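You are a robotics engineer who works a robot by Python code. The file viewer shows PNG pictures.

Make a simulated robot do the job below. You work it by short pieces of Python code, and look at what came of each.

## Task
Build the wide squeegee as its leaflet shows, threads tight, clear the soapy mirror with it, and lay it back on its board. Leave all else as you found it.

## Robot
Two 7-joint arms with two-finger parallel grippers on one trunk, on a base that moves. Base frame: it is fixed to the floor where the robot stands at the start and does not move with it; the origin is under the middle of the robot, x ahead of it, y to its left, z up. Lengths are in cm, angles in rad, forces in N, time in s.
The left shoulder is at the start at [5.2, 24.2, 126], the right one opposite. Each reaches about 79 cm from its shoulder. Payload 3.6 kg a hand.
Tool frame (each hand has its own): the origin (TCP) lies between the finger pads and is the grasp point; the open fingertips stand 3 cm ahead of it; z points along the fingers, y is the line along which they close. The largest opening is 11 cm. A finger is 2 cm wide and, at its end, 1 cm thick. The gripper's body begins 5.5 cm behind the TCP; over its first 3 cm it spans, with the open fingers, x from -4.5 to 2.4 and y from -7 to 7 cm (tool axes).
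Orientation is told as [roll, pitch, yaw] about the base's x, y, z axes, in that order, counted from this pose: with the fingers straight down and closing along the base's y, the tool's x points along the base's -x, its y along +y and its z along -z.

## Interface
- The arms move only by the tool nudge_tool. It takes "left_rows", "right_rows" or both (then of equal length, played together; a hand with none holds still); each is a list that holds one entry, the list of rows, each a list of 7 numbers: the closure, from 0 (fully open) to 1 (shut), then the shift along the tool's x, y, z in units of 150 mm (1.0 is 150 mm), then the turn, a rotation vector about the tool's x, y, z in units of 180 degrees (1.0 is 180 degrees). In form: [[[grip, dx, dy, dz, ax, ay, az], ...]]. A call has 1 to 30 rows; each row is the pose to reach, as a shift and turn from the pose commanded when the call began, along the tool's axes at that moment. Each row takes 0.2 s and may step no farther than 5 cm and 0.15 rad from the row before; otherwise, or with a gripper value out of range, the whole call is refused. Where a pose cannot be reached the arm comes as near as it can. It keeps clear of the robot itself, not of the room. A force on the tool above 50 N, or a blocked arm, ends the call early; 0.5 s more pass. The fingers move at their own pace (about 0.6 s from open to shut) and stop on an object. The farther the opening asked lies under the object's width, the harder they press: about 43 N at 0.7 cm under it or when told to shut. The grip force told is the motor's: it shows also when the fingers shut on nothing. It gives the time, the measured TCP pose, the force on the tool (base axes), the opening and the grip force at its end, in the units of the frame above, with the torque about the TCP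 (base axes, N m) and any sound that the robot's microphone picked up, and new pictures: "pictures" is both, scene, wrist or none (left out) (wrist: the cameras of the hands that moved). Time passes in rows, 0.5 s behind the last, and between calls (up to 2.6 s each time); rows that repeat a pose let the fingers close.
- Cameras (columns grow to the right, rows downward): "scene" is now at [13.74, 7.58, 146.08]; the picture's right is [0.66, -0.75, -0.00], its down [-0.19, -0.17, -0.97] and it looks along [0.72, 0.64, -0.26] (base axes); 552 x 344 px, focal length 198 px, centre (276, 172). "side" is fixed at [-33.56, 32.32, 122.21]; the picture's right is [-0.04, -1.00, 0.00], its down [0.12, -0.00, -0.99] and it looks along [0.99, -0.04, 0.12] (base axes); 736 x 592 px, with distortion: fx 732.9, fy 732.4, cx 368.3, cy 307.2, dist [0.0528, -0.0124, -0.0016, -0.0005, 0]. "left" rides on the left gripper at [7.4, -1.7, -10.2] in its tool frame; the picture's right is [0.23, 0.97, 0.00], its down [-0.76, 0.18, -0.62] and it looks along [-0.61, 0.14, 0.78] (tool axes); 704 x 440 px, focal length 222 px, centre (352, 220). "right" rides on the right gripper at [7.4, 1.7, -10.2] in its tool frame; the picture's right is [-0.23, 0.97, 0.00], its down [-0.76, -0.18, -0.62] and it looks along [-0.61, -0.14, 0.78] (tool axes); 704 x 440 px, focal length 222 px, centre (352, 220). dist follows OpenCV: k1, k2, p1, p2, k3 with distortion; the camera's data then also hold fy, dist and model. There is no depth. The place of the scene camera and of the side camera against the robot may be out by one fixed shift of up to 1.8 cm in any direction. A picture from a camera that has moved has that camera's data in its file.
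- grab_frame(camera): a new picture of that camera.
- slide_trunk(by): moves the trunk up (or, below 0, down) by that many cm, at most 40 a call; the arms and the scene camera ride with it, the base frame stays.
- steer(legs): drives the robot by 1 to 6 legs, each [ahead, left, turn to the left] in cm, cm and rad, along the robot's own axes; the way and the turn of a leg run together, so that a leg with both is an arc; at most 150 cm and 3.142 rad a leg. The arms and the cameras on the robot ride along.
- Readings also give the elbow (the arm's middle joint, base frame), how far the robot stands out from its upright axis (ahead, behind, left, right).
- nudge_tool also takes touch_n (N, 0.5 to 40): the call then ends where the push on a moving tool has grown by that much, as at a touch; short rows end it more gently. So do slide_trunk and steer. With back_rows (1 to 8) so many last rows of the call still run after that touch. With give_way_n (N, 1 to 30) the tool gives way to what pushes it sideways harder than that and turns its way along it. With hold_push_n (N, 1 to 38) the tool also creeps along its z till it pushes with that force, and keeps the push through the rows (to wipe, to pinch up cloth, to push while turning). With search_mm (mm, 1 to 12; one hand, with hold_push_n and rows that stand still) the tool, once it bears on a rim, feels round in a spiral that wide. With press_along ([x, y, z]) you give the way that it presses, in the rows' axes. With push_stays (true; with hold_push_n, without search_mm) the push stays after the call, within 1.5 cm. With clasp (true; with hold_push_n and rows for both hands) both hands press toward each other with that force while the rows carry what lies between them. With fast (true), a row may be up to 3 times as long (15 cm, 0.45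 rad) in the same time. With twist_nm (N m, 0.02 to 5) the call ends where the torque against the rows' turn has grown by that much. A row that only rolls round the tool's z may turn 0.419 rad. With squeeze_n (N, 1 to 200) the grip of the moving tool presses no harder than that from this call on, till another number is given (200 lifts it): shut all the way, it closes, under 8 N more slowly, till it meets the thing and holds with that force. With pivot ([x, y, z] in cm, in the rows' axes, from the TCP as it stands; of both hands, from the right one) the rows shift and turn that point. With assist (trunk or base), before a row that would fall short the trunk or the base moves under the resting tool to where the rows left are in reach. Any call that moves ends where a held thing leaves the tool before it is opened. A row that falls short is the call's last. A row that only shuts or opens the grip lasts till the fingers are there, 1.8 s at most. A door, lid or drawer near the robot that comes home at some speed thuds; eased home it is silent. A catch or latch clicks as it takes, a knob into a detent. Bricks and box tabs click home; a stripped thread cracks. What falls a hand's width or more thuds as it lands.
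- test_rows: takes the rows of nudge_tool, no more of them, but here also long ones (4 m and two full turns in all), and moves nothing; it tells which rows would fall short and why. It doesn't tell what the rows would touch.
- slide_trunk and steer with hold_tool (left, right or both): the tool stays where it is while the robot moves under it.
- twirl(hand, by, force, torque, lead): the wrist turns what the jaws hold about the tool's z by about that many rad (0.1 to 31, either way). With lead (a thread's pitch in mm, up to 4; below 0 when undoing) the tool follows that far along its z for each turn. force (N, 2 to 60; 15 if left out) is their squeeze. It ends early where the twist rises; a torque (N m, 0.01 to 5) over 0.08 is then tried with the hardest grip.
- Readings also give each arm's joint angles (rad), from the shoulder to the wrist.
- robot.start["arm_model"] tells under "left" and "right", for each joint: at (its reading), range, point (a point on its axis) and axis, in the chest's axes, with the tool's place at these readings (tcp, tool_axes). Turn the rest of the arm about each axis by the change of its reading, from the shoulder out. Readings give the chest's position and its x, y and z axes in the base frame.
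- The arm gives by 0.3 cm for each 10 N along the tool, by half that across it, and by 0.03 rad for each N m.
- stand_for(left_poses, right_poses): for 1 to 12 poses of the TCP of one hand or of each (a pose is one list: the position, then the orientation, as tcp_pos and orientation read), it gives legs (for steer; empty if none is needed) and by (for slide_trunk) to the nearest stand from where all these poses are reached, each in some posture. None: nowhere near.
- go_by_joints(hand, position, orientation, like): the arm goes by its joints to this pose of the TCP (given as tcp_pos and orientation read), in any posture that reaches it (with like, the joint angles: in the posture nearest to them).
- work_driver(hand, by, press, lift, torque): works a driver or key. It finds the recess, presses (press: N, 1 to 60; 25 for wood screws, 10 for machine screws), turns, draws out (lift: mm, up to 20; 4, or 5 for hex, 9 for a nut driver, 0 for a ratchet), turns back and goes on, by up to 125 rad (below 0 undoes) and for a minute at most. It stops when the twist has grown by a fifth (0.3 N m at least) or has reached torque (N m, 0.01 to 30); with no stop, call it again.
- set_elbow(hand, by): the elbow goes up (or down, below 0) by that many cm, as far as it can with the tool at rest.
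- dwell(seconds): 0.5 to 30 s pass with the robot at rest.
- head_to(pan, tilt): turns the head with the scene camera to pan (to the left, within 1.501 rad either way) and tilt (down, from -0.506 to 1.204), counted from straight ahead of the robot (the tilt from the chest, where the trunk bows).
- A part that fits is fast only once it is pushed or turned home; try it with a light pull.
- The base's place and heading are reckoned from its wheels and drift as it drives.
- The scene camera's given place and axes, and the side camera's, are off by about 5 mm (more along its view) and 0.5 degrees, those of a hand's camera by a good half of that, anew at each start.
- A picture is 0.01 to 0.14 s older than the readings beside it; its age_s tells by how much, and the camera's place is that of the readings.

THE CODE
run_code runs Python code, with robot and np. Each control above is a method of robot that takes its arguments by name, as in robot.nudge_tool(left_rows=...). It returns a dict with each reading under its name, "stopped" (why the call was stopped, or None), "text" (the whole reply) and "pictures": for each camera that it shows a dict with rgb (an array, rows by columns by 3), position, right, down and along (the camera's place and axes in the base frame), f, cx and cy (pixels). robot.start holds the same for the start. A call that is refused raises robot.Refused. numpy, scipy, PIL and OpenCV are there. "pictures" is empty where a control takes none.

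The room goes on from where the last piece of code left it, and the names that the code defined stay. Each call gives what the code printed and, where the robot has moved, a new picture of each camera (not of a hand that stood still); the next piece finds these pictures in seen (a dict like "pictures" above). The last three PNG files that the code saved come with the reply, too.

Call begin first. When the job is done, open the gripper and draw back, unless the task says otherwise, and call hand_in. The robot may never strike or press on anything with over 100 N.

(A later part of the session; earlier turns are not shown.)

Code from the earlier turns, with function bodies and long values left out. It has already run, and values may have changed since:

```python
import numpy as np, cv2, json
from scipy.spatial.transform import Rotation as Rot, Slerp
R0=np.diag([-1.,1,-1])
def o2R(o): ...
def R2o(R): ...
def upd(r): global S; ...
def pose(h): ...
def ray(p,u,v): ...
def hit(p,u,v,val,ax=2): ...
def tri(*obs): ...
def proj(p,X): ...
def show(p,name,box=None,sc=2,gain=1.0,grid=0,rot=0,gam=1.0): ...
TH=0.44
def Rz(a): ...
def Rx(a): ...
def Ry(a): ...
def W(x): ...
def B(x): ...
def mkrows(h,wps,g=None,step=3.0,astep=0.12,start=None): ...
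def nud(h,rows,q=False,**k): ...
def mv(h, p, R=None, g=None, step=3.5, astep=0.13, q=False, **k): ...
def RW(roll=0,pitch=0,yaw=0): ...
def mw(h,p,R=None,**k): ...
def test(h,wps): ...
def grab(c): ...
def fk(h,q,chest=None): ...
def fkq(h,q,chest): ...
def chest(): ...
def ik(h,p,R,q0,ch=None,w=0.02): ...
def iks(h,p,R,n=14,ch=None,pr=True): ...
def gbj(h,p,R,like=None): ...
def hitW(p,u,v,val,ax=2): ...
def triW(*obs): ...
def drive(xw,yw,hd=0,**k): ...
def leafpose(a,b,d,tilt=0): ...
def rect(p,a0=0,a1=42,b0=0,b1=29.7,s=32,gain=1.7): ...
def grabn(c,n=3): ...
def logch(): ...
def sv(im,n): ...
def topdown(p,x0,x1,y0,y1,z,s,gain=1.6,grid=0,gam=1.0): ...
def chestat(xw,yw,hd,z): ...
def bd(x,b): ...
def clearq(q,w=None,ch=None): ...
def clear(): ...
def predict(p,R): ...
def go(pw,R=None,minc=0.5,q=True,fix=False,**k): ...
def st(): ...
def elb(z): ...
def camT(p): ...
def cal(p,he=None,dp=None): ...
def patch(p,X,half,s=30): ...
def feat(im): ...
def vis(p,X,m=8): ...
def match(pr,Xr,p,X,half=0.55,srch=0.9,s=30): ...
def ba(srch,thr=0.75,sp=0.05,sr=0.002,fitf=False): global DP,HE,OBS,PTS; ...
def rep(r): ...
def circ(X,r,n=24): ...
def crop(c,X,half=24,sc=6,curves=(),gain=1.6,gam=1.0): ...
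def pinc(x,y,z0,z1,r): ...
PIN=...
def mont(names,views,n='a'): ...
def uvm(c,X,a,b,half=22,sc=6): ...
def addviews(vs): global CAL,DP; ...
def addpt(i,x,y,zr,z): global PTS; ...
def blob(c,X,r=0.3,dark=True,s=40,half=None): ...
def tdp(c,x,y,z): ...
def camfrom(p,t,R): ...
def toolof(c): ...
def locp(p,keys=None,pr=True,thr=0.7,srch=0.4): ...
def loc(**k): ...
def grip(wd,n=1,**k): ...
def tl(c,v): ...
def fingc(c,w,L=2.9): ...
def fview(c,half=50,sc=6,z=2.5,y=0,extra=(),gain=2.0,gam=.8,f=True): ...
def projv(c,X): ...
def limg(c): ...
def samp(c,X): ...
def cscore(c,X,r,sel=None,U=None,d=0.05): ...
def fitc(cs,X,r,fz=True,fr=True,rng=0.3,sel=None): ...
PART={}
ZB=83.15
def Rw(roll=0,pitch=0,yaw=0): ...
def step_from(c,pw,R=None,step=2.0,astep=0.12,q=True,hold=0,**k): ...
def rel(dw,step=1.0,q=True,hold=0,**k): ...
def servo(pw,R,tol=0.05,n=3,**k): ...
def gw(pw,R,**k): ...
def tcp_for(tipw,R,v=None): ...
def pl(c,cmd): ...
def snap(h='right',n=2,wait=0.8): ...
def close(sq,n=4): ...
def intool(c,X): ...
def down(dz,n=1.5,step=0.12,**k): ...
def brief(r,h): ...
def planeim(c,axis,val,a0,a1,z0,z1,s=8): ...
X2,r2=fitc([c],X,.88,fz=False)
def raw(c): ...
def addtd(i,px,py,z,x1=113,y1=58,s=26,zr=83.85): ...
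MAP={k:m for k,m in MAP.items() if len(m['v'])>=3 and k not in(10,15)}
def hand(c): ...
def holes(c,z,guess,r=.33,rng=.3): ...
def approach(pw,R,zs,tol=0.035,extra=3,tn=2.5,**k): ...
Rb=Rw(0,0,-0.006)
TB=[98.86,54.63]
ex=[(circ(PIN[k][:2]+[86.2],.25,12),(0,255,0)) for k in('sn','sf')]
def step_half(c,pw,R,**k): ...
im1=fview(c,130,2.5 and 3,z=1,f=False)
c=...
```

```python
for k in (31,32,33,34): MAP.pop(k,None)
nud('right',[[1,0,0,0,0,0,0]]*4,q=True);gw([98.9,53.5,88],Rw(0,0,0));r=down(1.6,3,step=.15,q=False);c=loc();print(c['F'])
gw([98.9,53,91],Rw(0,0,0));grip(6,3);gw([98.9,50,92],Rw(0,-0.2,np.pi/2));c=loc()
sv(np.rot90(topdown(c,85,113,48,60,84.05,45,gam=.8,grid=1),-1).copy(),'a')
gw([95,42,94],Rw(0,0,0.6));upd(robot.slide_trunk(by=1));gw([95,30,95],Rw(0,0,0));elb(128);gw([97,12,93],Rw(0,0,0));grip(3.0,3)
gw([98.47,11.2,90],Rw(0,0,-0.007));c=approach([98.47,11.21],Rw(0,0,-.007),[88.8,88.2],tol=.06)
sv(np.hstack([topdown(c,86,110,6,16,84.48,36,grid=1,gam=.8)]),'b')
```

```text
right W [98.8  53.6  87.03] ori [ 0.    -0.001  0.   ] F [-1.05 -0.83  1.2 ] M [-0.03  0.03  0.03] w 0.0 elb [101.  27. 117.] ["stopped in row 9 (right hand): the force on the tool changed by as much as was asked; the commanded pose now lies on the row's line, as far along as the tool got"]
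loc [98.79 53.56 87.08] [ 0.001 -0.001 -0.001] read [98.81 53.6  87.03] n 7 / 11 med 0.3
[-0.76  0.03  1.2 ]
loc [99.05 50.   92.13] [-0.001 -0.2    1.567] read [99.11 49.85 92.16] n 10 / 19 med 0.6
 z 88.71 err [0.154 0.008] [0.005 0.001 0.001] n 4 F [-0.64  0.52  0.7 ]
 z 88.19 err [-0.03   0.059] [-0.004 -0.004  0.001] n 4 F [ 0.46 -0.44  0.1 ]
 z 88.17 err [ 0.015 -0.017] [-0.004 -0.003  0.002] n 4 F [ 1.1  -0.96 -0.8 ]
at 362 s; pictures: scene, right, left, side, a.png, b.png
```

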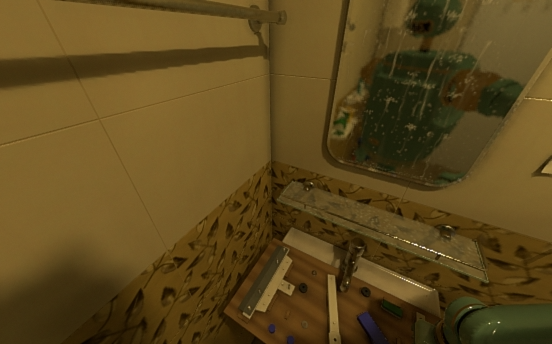

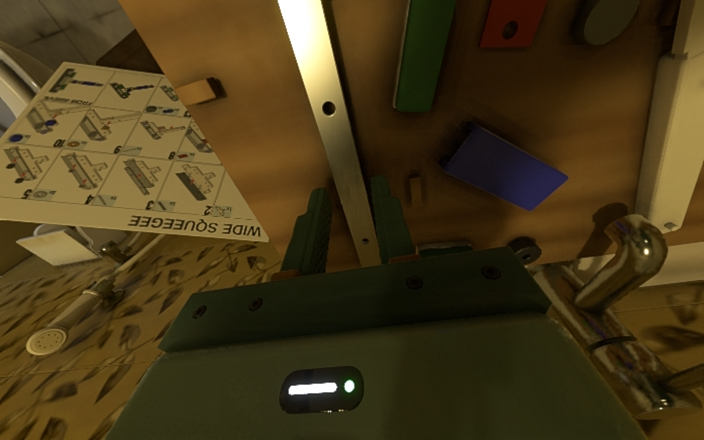

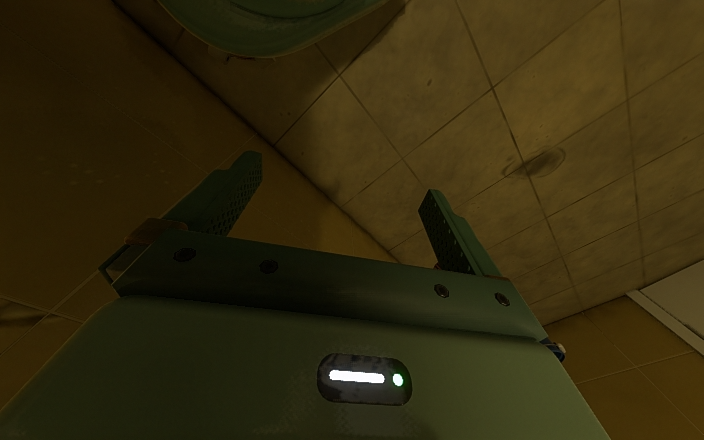

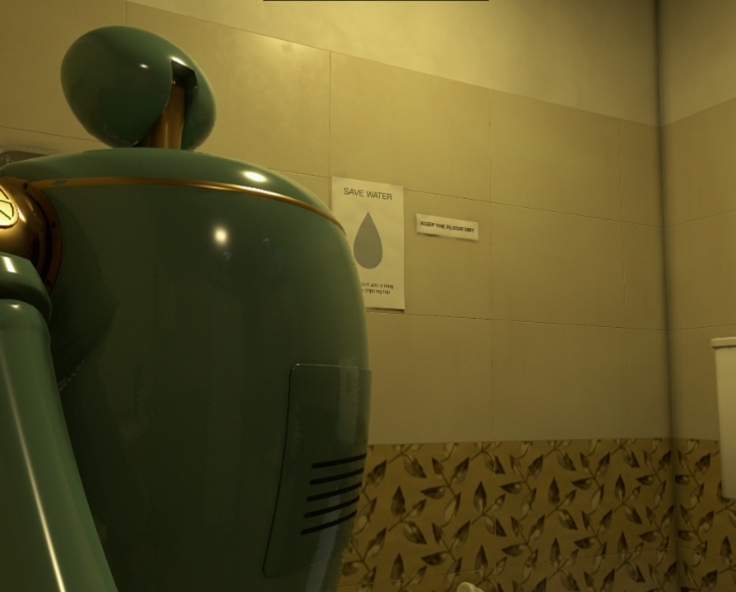

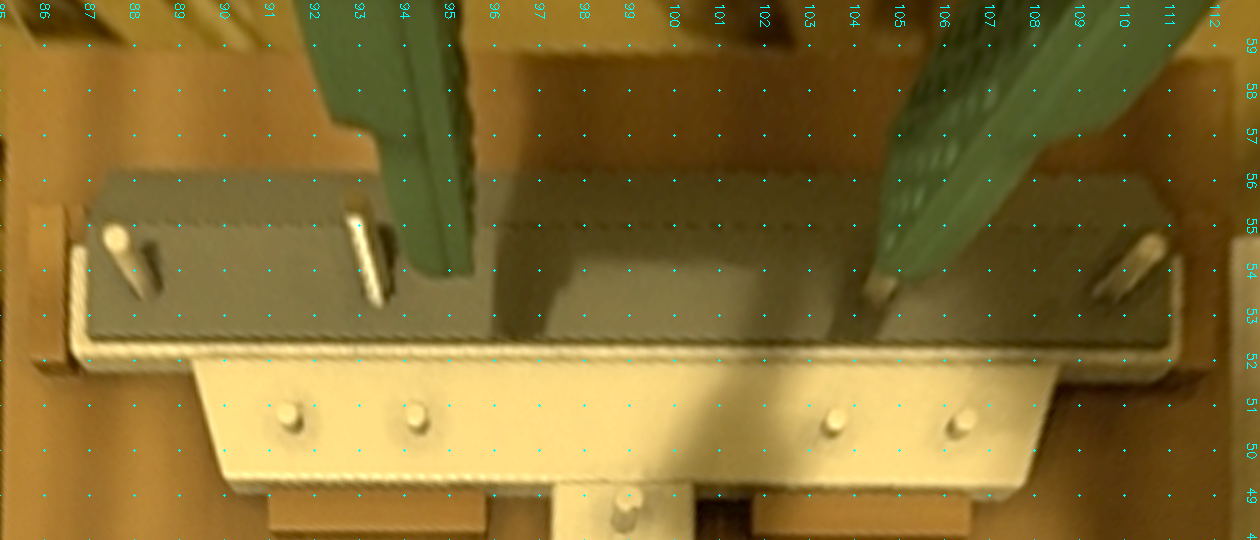

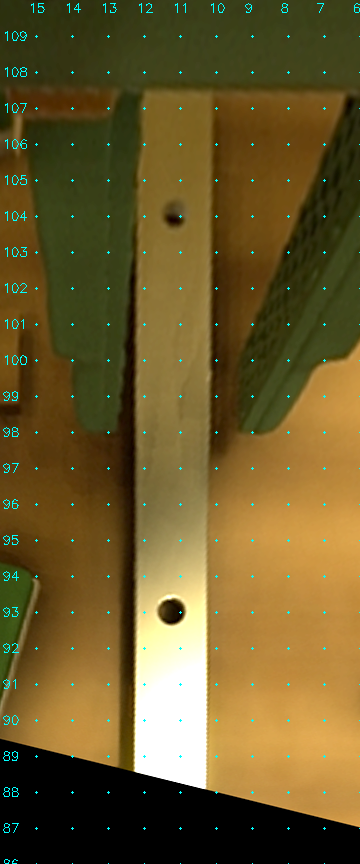

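```python
TL=2.78
c=approach([98.5,11.21],Rw(0,0,-.007),[87.3,86.68],tol=.07,extra=1)
close(12);c=loc();zs=84.48-c['tw'][2];print(zs,c['F'])
rel([0,0,1.0],step=.25);c2=loc()
for z in (zs,zs+.1,zs-.1):
    H=holes(c2,z,[(-5.5,0),(5.5,0)]);print(z,H,np.linalg.norm(H[0][0]-H[1][0]))
for k in (35,36,37,38): MAP.pop(k,None)
rel([0,0,2],step=.6);gw([92.5,13,93],Rw(0,0,-.009),step=1.5);gw([92.5,42,93],Rw(0,0,-.009),step=1.5);r=upd(robot.slide_trunk(by=-1))
gw([98.9,53.45,92],Rw(0,0,-.007),step=1.5);st();c=loc()
H=holes(c,zs,[(-5.5,0),(5.5,0)]);print(H)
h=hand(c);h2=hand(c2)
sv(np.hstack([crop(hh,X,25,7,[(circ(X,r,16),(0,255,0))]) for hh in(h2,h) for X,r in H]),'a')
```

```text
z 87.28 err [0.109 0.024] [ 0.003  0.001 -0.008] n 4 F [ 0.49 -0.12  0.2 ]
 z 86.72 err [ 0.02  -0.067] [0.001 0.007 0.001] n 3 F [ 0.23 -0.22  1.7 ]
 z 86.66 err [0.064 0.008] [-0.004 -0.004  0.003] n 2 F [-0.1   0.27 -0.5 ]
closed w 1.96 ff 12.0 F [-0.37  0.39  0.9 ] None
loc [98.47 11.2  86.63] [ 0.004  0.005 -0.01 ] read [98.36 11.11 86.67] n 2 / 3 med 0.5
-2.148651567257531 [0.21 0.45 0.1 ]
loc [98.44 11.07 87.84] [ 0.003  0.005 -0.011] read [98.3  11.13 87.84] n 2 / 3 med 0.4
-2.148651567257531 [(array([-5.462, -0.039, -2.149]), np.float64(0.3679491832000828)), (array([ 5.517, -0.098, -2.149]), np.float64(0.2934675482900345))] 10.97840925268516
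-2.0486515672575307 [(array([-5.481, -0.023, -2.049]), np.float64(0.36538578887211676)), (array([ 5.411, -0.082, -2.049]), np.float64(0.29119294126605966))] 10.892167323281004
-2.248651567257531 [(array([-5.442, -0.055, -2.249]), np.float64(0.37075928704001515)), (array([ 5.458, -0.101, -2.249]), np.float64(0.14893456716102307))] 10.900695078232868
tcp [98.81 53.49 91.98] [-0.002  0.002 -0.012] F [ 0.63 -0.07 -0.7 ] w 1.96 elb [102.71  26.67 120.83] q [ 1.27  0.28 -1.72  1.31  1.73 -1.49  2.26] (3.8, 'elbow', 'glass')
loc [98.77 53.48 91.94] [-0.002  0.001 -0.01 ] read [98.77 53.47 91.96] n 9 / 13 med 0.4
[(array([-5.488,  0.025, -2.149]), np.float64(0.3433351429989333)), (array([ 5.637, -0.165, -2.149]), np.float64(0.23120974083630777))]
at 383 s; pictures: scene, right, left, side, a.png
```

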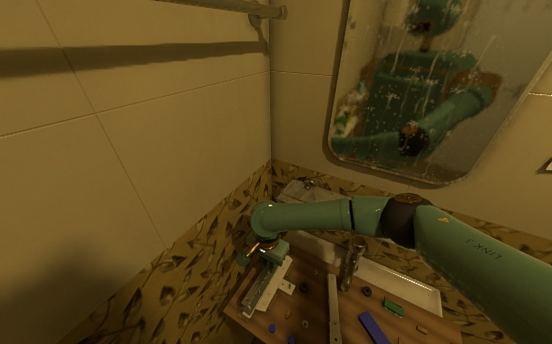

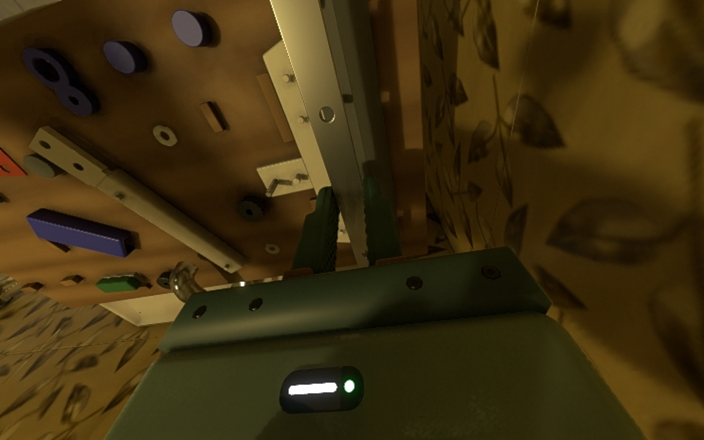

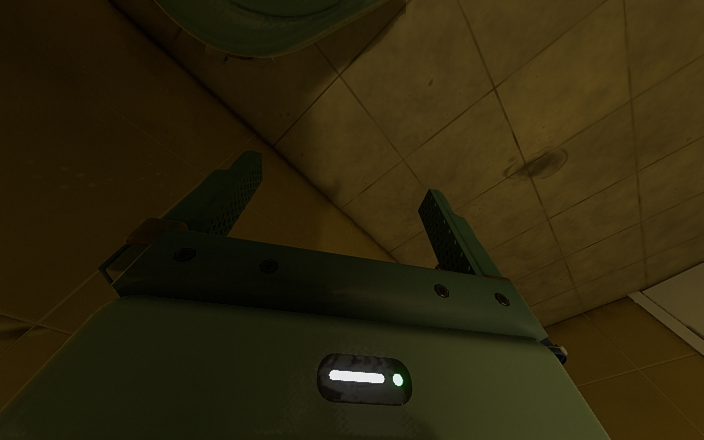

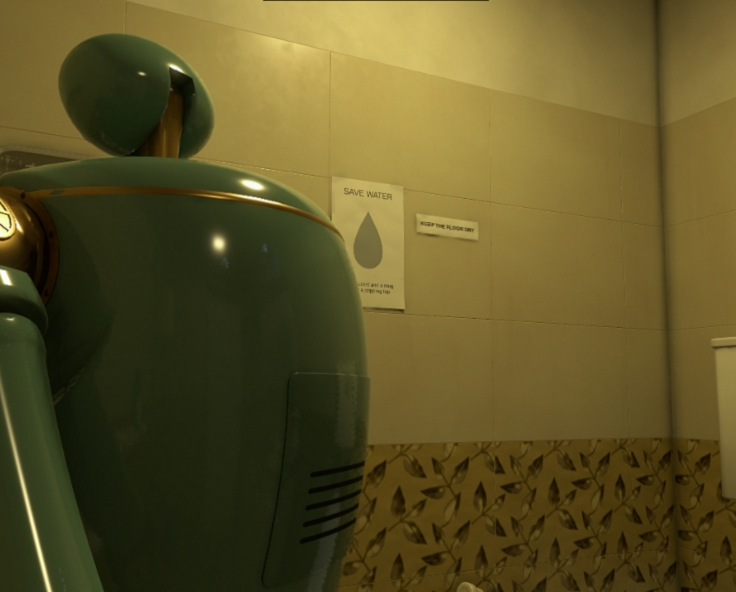

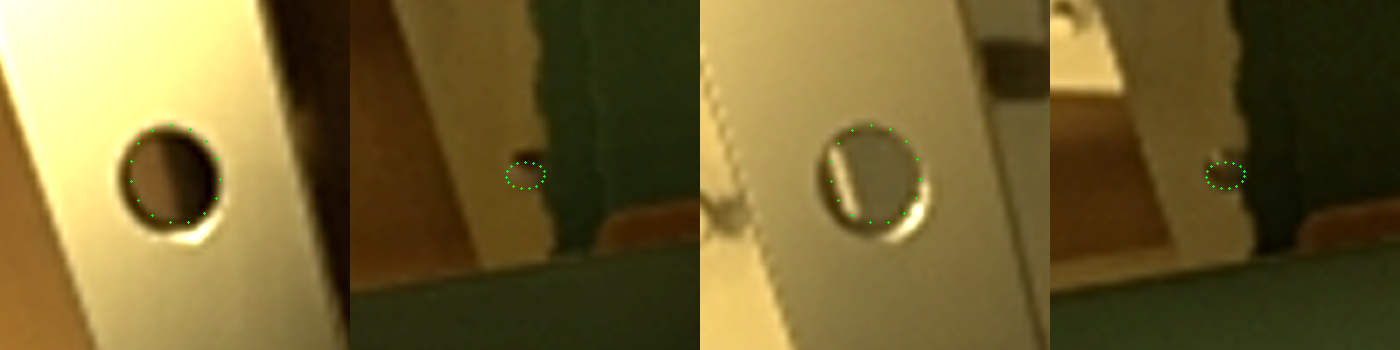

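```python
def approach(pw,R,zs,tol=0.035,extra=3,tn=2.5,**k):
    pw=np.array(pw,float);c=loc(pr=False,**k);zs=list(zs);i=0
    while True:
        z=zs[min(i,len(zs)-1)];g=1.0 if i==0 else 0.75
        t=c['tw']+g*(np.r_[pw[:2],z]-c['tw']);t[2]=z
        r=(step_from if i==0 else step_half)(c,t,R,step=.6,touch_n=tn)
        c=loc(pr=False,**k);e=pw[:2]-c['tw'][:2];da=Rot.from_matrix(R@c['Rw'].T).as_rotvec()
        print(' z',c['tw'][2].round(2),'err',e.round(3),da.round(4),'n',c['n'],'F',c['F']);i+=1
        if r['stopped'] or (i>=len(zs) and np.linalg.norm(e)<tol) or i>=len(zs)+extra: return c
Rb=Rw(0,0,-0.006);TB=[98.905,53.465]
c=approach(TB,Rb,[90.2,89.5,89.1,88.9])
im1=crop(c,PIN['sn'][:2]+[86.4],30,8,ex)
r=step_half(c,TB+[88.2],Rb,step=.12,touch_n=2,q=False);c=loc();print(c['F'])
sv(np.hstack([im1,crop(c,PIN['sn'][:2]+[86.0],30,8,ex),crop(c,PIN['sf'][:2]+[86.0],30,8,ex)]),'a')
```

```text
z 90.06 err [-0.047 -0.162] [ 0.003 -0.002 -0.004] n 8 F [-0.74 -0.87 -0.1 ]
 z 89.55 err [-0.023  0.019] [ 0.003 -0.003 -0.004] n 7 F [-0.42  0.75 -0.5 ]
 z 89.19 err [-0.033 -0.001] [-0.001  0.006  0.005] n 7 F [-0.18  0.09 -0.5 ]
 z 88.84 err [-0.048  0.04 ] [-0.002 -0.002  0.001] n 7 F [-1.03  0.15  0.1 ]
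 z 88.94 err [ 0.063 -0.027] [-0.002 -0.002  0.001] n 7 F [-0.01  0.22 -1.  ]
 z 88.82 err [-0.014  0.025] [-0.001 -0.002  0.001] n 7 F [-0.59  0.17 -1.  ]
right W [98.89 53.33 88.13] ori [ 0.001  0.003 -0.009] F [ 0.46 -0.66 -0.2 ] M [0.04 0.01 0.  ] w 1.96 elb [101.  27. 119.] []
loc [98.92 53.46 88.27] [ 0.002  0.002 -0.006] read [98.88 53.32 88.14] n 7 / 10 med 0.35
[ 0.24 -0.67 -0.5 ]
at 395 s; pictures: scene, right, side, a.png
```

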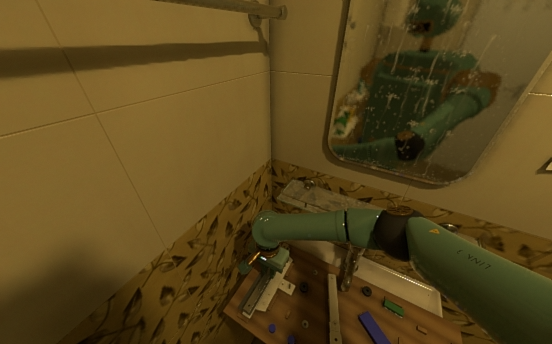

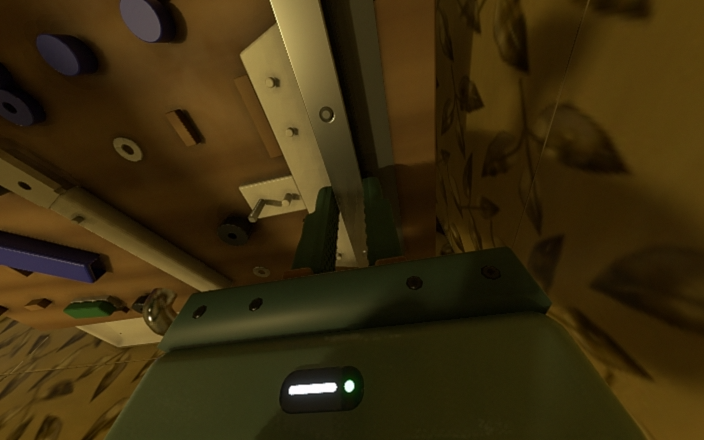

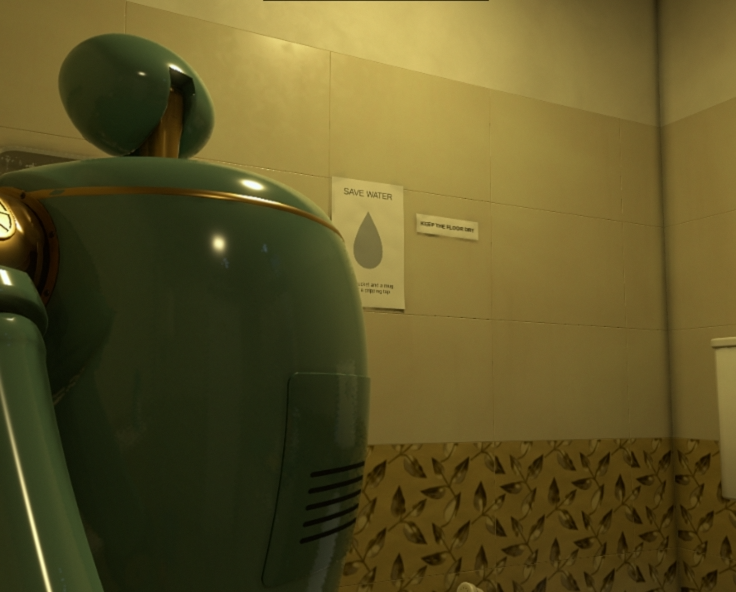

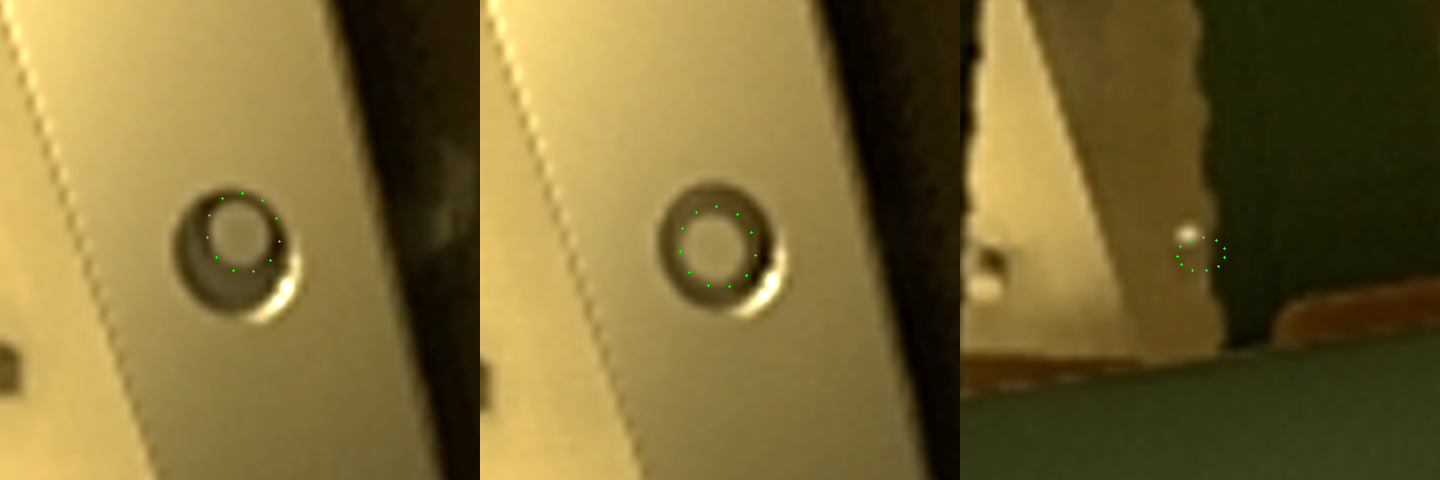

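```python
c=approach(TB,Rb,[87.6],extra=0,tn=2)
r=step_half(c,TB+[86.8],Rb,step=.12,touch_n=2,q=False);c=loc();print(c['F'])
if c['tw'][2]<87.2:
    grip(2.9,4);rel([0,0,2.5]);nud('right',[[1,0,0,0,0,0,0]]*4,q=True);rel([0,0,-1.5]);r=down(1.2,3,step=.15,q=False);c=loc()
    gw([98.9,53,91],Rw(0,0,0));grip(2.6,3);gw([98.9,50,92],Rw(0,-0.2,np.pi/2));c=loc()
    sv(np.rot90(topdown(c,85,113,48,60,84.5,45,gam=.8,grid=1),-1).copy(),'a')
```

```text
z 87.63 err [0.102 0.006] [0.006 0.002 0.001] n 6 F [0.49 0.1  0.2 ]
right W [98.7  53.42 87.05] ori [-0.005 -0.    -0.01 ] F [ 0.54 -0.26 -0.3 ] M [-0.03  0.01  0.02] w 1.96 elb [101.  27. 118.] ["stopped in row 7 (right hand): the force on the tool changed by as much as was asked; the commanded pose now lies on the row's line, as far along as the tool got"]
loc [98.77 53.4  87.04] [-0.005 -0.001 -0.009] read [98.8  53.35 87.03] n 6 / 10 med 0.2
[-0.86  0.52  0.6 ]
right W [98.95 53.39 87.34] ori [-0.004 -0.002 -0.003] F [-0.21 -0.68  1.  ] M [0.04 0.04 0.  ] w 0.01 elb [101.  27. 118.] ["stopped in row 6 (right hand): the force on the tool changed by as much as was asked; the commanded pose now lies on the row's line, as far along as the tool got"]
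loc [98.89 53.28 87.41] [-0.004 -0.002 -0.   ] read [98.95 53.39 87.34] n 7 / 11 med 0.3
loc [98.66 50.1  91.98] [-0.004 -0.198  1.571] read [98.74 50.19 91.94] n 12 / 19 med 0.6
at 413 s; pictures: scene, right, side, a.png
```

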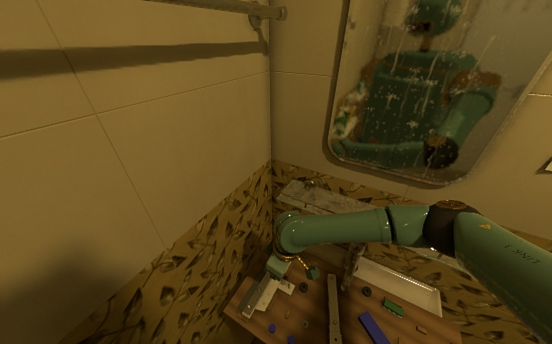

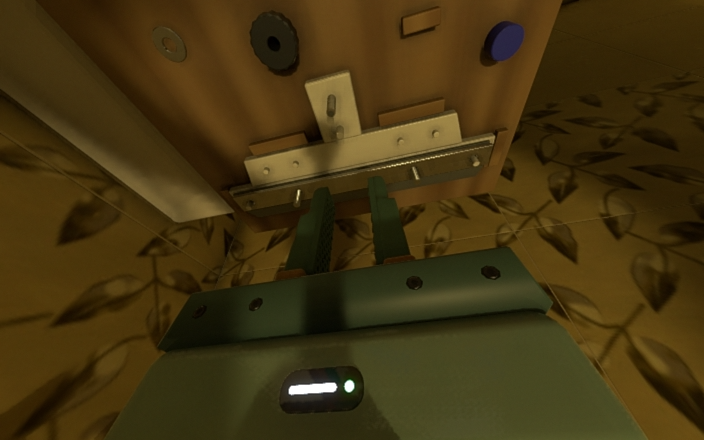

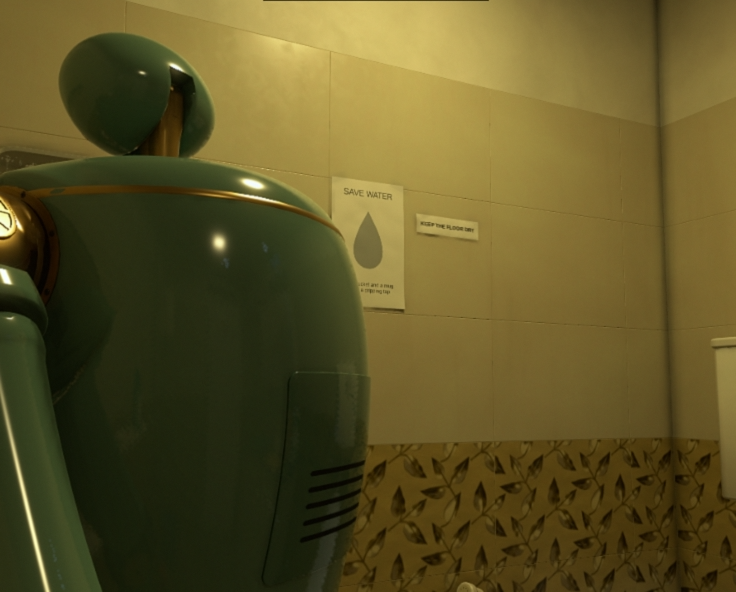

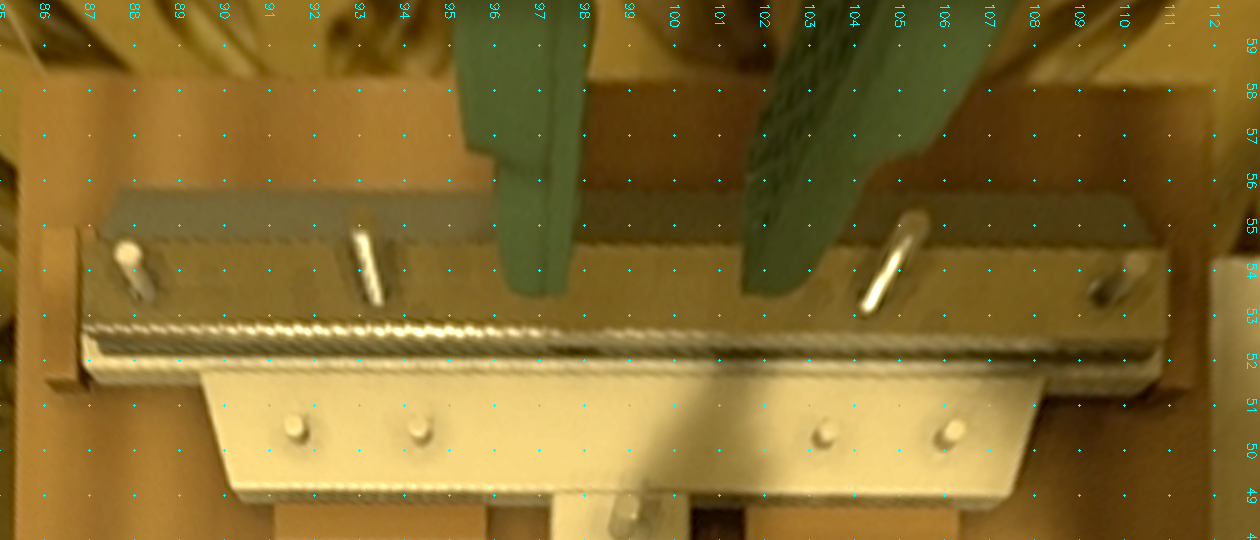

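```python
for k in (11,12,13,14,43,44): MAP.pop(k,None)
def pick_flat(X,r,R,w,sq=10,dv=(0,0,0),zt=None):
    # thin part: tips down to the board
    grip(w,3);tp=tcp_for([X[0],X[1],ZB],R)+np.array(dv)
    gw(tp+[0,0,3.5],R);c=loc(pr=False);X2,r2=fitc([c],X,r,fz=False,fr=False);print('part at',X2.round(2))
    tp=tcp_for([X2[0],X2[1],ZB],R)+np.array(dv)
    c=approach(tp[:2],R,[tp[2]+1.3,tp[2]+.6],tol=.06,extra=1)
    rr=down(1.0,2.5,step=.1,q=False);close(sq);c=loc();rel([0,0,1.2],step=.3);c2=loc(pr=False);print('w',c2['w'])
    return c,c2
R=Rw(0,0,0.0)
gw([93,42,91],Rw(0,0,0.3));elb(126)
c,c2=pick_flat(PART['wn'][0],.85,R,2.6)
zs=83.35-c['tw'][2];h=hand(c2);Xo,ro=fitc([h],[0,0,zs],.85,fz=False);Xi,ri=fitc([h],Xo,.32,fz=False,rng=.12);print(Xo,ro,Xi,ri)
sv(np.hstack([fview(c,40,8),crop(h,Xo,40,8,[(circ(Xo,ro),(0,255,0)),(circ(Xi,ri,12),(0,255,255))],gain=2,gam=.8)]),'a')
```

```text
part at [92.91 38.41 83.36]
 z 87.22 err [ 0.043 -0.074] [ 0.003  0.002 -0.004] n 6 F [ 0.1  -0.49 -0.8 ]
 z 86.58 err [-0.01 -0.01] [-0.004 -0.002 -0.002] n 4 F [0.36 0.05 0.  ]
right W [92.98 38.29 85.92] ori [0.003 0.002 0.004] F [-0.21 -0.68  0.7 ] M [-0.02 -0.01  0.  ] w 2.59 elb [106.  19. 121.] ["stopped in row 9 (right hand): the force on the tool changed by as much as was asked; the commanded pose now lies on the row's line, as far along as the tool got"]
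closed w 1.63 ff 9.0 F [-0.68 -1.45  1.  ] None
loc [92.94 38.27 85.88] [ 0.001  0.002 -0.003] read [93.   38.27 85.91] n 3 / 7 med 0.8
w 1.63
[-0.123 -0.017 -2.529] 0.9027651378808117 [-0.109 -0.007 -2.529] 0.30779912352967964
at 431 s; pictures: scene, right, side, a.png
```

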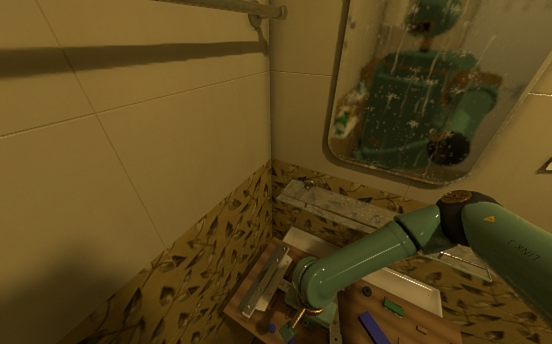

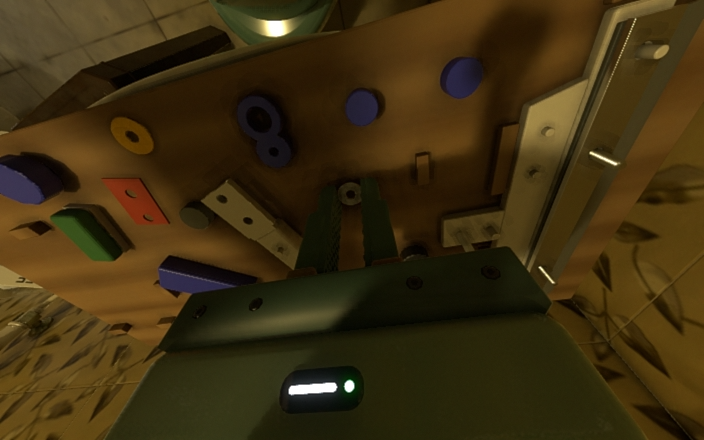

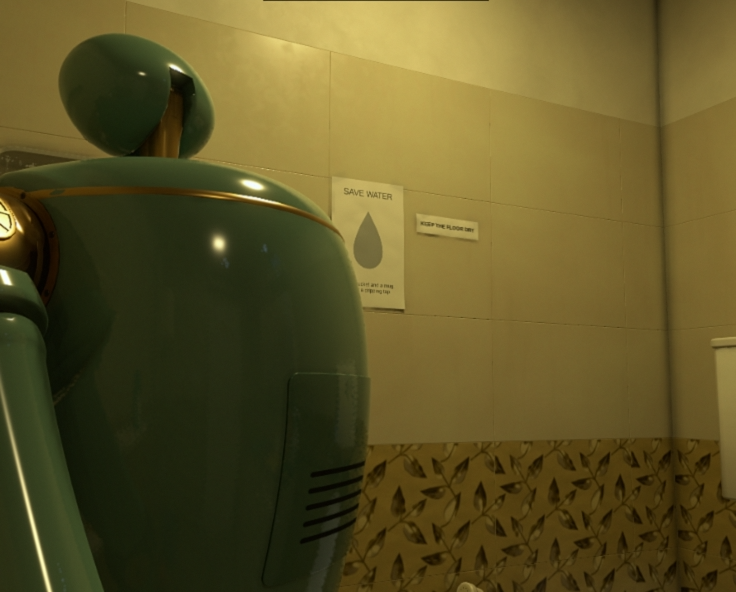

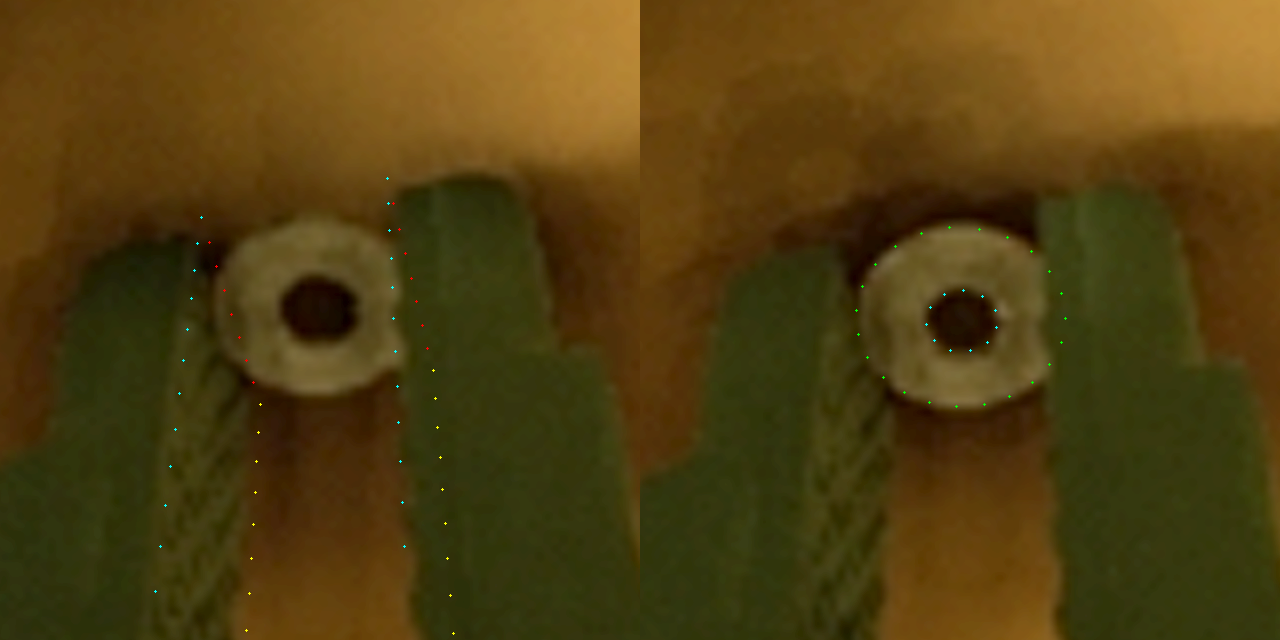

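```python
def over(X,R,vh):
    # TCP (room frame) that puts the hand point vh (as hand() gives it) at X
    return np.array(X,float)-R@(R0@np.array(vh,float))
def pincurve(k,z=None): return (circ(PIN[k][:2]+[z or PIN[k][3]],PIN[k][4],12),(0,255,0))
VH=np.array([-0.11,-0.01,-2.72]);R=Rw(0,0,0)
tp=over(PIN['sn'][:2]+[86.2],R,VH);print(tp)
rel([0,0,3.5]);gw(tp+[0,0,2.2],R)
c=approach(tp[:2],R,[tp[2]+1.2,tp[2]+.6,tp[2]+.25],tol=.03);im1=fview(c,35,9,extra=[pincurve('sn')],f=False)
r=step_half(c,tp-[0,0,.5],R,step=.1,touch_n=2,q=False);c=loc();print(c['F'],c['w'])
sv(np.hstack([im1,fview(c,35,9,extra=[pincurve('sn')],f=False)]),'a')
```

```text
[93.56 53.49 88.92]
 z 90.15 err [-0.035 -0.004] [ 0.001 -0.001 -0.004] n 7 F [ 1.22 -0.46 -0.8 ]
 z 89.44 err [0.032 0.107] [0.001 0.002 0.001] n 7 F [ 0.4  -0.08  0.  ]
 z 89.21 err [ 0.052 -0.008] [0.    0.002 0.001] n 7 F [-0.95  0.34  0.9 ]
 z 89.21 err [ 0.052 -0.006] [0.    0.002 0.001] n 7 F [0.45 0.01 0.1 ]
 z 89.21 err [ 0.05  -0.007] [0.    0.002 0.001] n 7 F [ 0.42 -0.75  0.3 ]
 z 89.21 err [ 0.052 -0.009] [0.    0.002 0.001] n 7 F [-0.23  0.44  0.8 ]
right W [93.54 53.46 88.48] ori [-0.001 -0.001 -0.001] F [0.31 0.19 0.  ] M [-0.   -0.03  0.  ] w 1.63 elb [101.  30. 121.] []
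loc [93.54 53.46 88.44] [-0.    -0.002 -0.001] read [93.54 53.46 88.48] n 6 / 9 med 0.4
[ 0.12  0.72 -0.4 ] 1.63
at 445 s; pictures: scene, right, side, a.png
```

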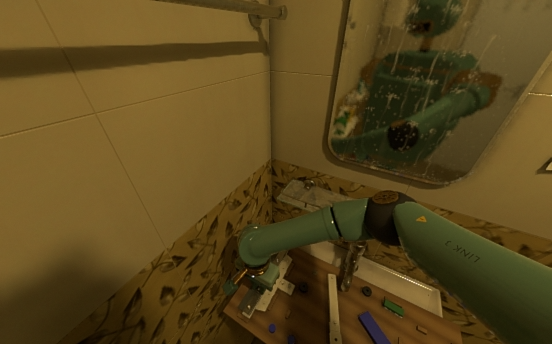

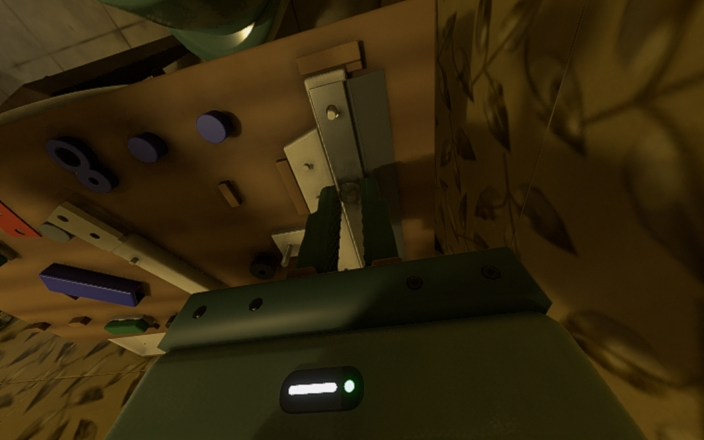

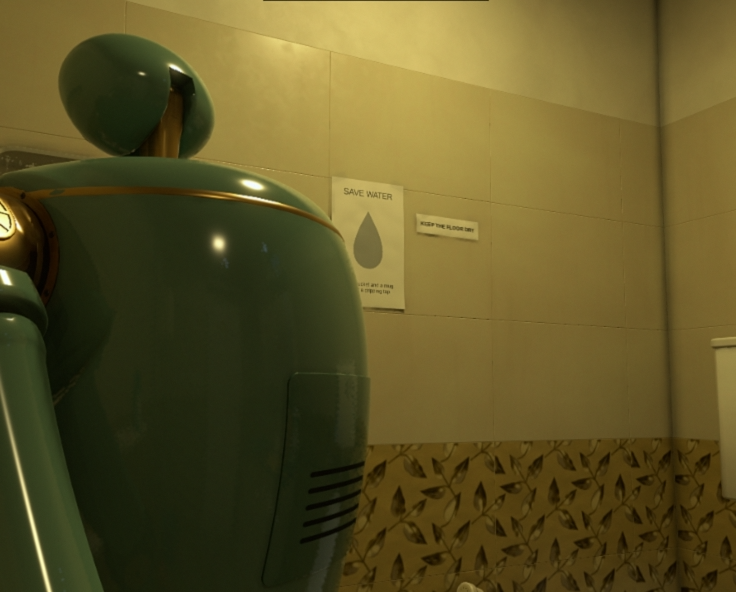

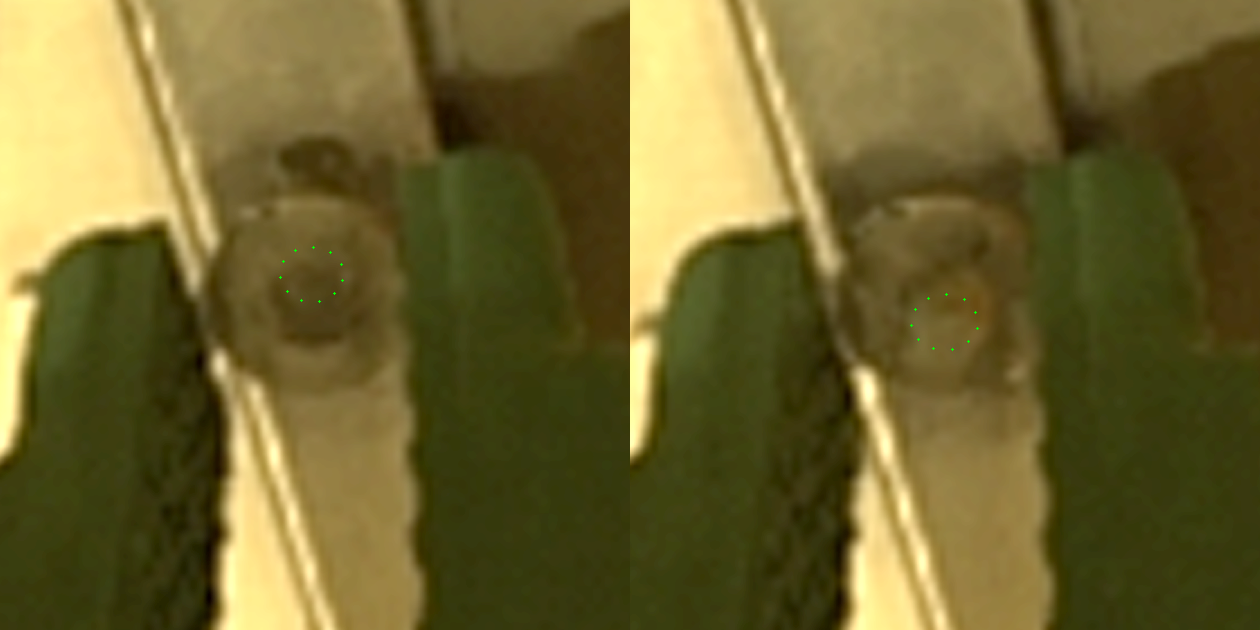

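```python
r=step_half(c,tp-[0,0,1.8],R,step=.15,touch_n=2,q=False);grip(2.6,4);rel([0,0,3]);c=loc()
im1=crop(c,PIN['sn'][:2]+[85],35,9,[],gam=.8)
Rt=Rw(0,-0.15,0);X=PART['wf'][0];X=np.array([107.72,41.1,83.35])
gw([98,46,91],Rt);elb(127);tp=tcp_for([X[0]+.45,X[1],ZB+.15],Rt);print(tp,predict(B(tp),Rz(TH)@Rt))
gw(tp+[-1.5,0,3.5],Rt,touch_n=5);st();gw(tp+[0,0,2.5],Rt,touch_n=5);st();c=loc()
X2,r2=fitc([c],X,.88,fz=False,fr=False);print(X2)
sv(np.hstack([im1,fview(c,45,7,extra=[(circ(X2,r2),(0,255,0))])]),'a')
```

```text
right W [93.49 53.64 87.46] ori [-0.001 -0.001 -0.002] F [-0.23  0.22  0.9 ] M [-0.01 -0.03 -0.01] w 1.63 elb [101.  30. 120.] ["stopped in row 9 (right hand): the force on the tool changed by as much as was asked; the commanded pose now lies on the row's line, as far along as the tool got"]
loc [93.52 53.54 90.35] [-0.001 -0.002 -0.001] read [93.41 53.46 90.36] n 7 / 9 med 0.4
[107.755  41.1    86.049] ((-0.7, 'fore', 'glass'), np.float64(0.0024730748155407187), array([ 1.412,  0.524, -2.178,  1.48 ,  1.497, -1.046,  2.198]))
tcp [106.64  40.92  89.46] [ 0.003 -0.146  0.002] F [ 0.37 -0.62  0.  ] w 2.62 elb [107.69  18.47 126.34] q [ 1.49  0.58 -2.17  1.63  1.52 -1.13  2.28] (0.7, 'fore', 'glass')
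Traceback (most recent call last):
  File "code59", line 6, in <module>
    gw(tp+[-1.5,0,3.5],Rt,touch_n=5);st();gw(tp+[0,0,2.5],Rt,touch_n=5);st();c=loc()
                                          ~~^^^^^^^^^^^^^^^^^^^^^^^^^^^
  File "code35", line 17, in gw
    def gw(pw,R,**k): return go(pw,Rz(TH)@R,**k)
                             ~~^^^^^^^^^^^^^^^^^
  File "code24", line 22, in go
    if c[0]<minc or e>0.5: raise RuntimeError('predicted %s err %.2f q %s'%(c,e,qq.round(2)))
                           ^^^^^^^^^^^^^^^^^^^^^^^^^^^^^^^^^^^^^^^^^^^^^^^^^^^^^^^^^^^^^^^^^^
RuntimeError: predicted (-0.4, 'fore', 'glass') err 0.00 q [ 1.46  0.56 -2.16  1.55  1.52 -1.1   2.22]
at 456 s; pictures: scene, right, side
```

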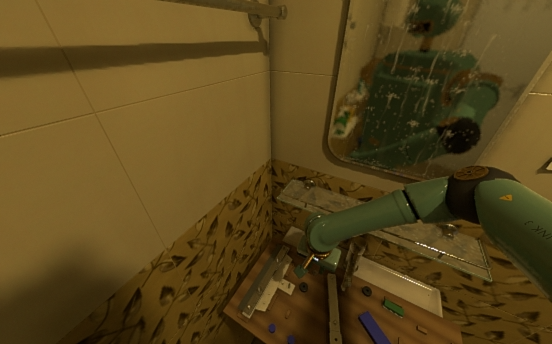

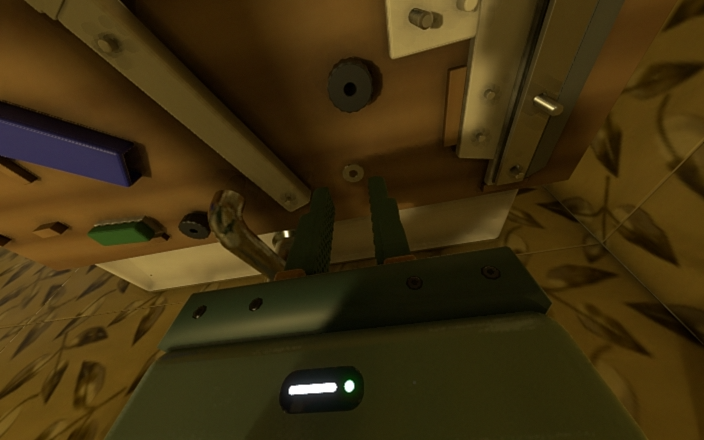

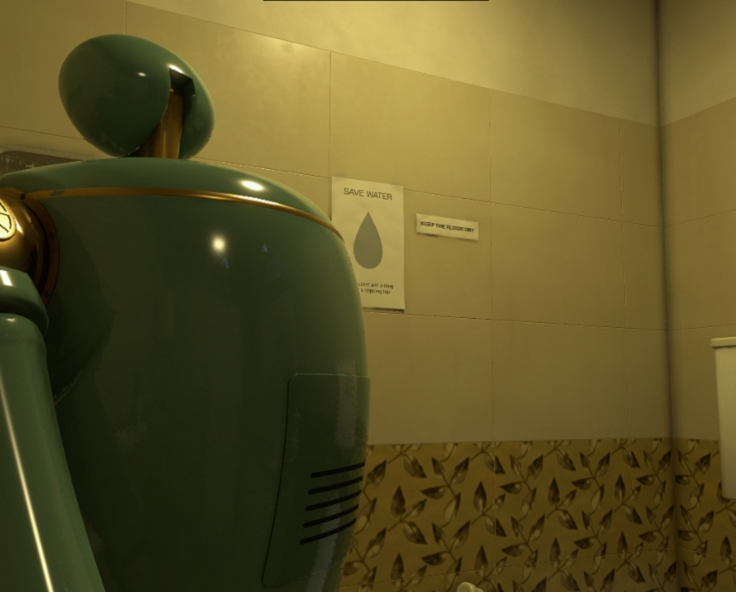

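```python
sv(im1,'b')
Rt=Rw(0,-0.27,0)
gw([106,41,89.3],Rt);st();c=loc();X2,r2=fitc([c],X,.88,fz=False,fr=False);print(X2)
tp=over([X2[0]-.38,X2[1],ZB],Rt,[-1,0,-TL]);print(tp,predict(B(tp),Rz(TH)@Rt))
gw(tp+[0,0,1.6],Rt,touch_n=5);c=approach(tp[:2],Rt,[tp[2]+1,tp[2]+.5],tol=.06,extra=1)
down(1.0,2.5,step=.1,q=False);close(8);c=loc();st()
sv(fview(c,45,7),'a')
```

```text
tcp [105.85  41.1   89.38] [ 0.003 -0.276 -0.   ] F [ 0.19 -0.53  0.6 ] w 2.62 elb [107.11  19.54 125.23] q [ 1.46  0.54 -2.17  1.68  1.36 -1.24  2.49] (1.5, 'body', 'lever')
loc [105.98  41.09  89.35] [ 0.002 -0.277  0.001] read [105.87  41.09  89.36] n 5 / 7 med 0.5
[107.623  41.075  83.35 ]
[107.465  41.075  86.096] ((0.5, 'fore', 'glass'), np.float64(0.002009832712515812), array([ 1.388,  0.514, -2.163,  1.54 ,  1.331, -1.151,  2.399]))
 z 87.09 err [0.054 0.033] [ 0.003 -0.     0.005] n 3 F [ 0.01 -0.22  0.3 ]
 z 86.61 err [-0.062 -0.063] [ 0.004 -0.    -0.003] n 2 F [ 0.09 -0.04 -0.1 ]
 z 86.67 err [-0.052 -0.032] [ 0.005 -0.    -0.003] n 4 F [ 0.45 -0.21 -0.1 ]
right W [107.49  41.27  86.01] ori [-0.003 -0.269  0.002] F [ 0.21 -1.2   1.5 ] M [0.01 0.03 0.  ] w 2.62 elb [106.  20. 123.] ["stopped in row 9 (right hand): the force on the tool changed by as much as was asked; the commanded pose now lies on the row's line, as far along as the tool got"]
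closed w 1.64 ff 9.0 F [0.35 0.5  1.9 ] None
loc [107.51  41.13  86.05] [-0.002 -0.27   0.004] read [107.48  41.23  86.01] n 2 / 7 med 1.4
tcp [107.48  41.23  86.01] [-0.003 -0.271  0.002] F [-0.64 -1.36  0.7 ] w 1.64 elb [106.68  19.65 123.72] q [ 1.38  0.52 -2.15  1.54  1.33 -1.16  2.39] (0.4, 'fore', 'glass')
at 469 s; pictures: scene, right, side, b.png, a.png
```

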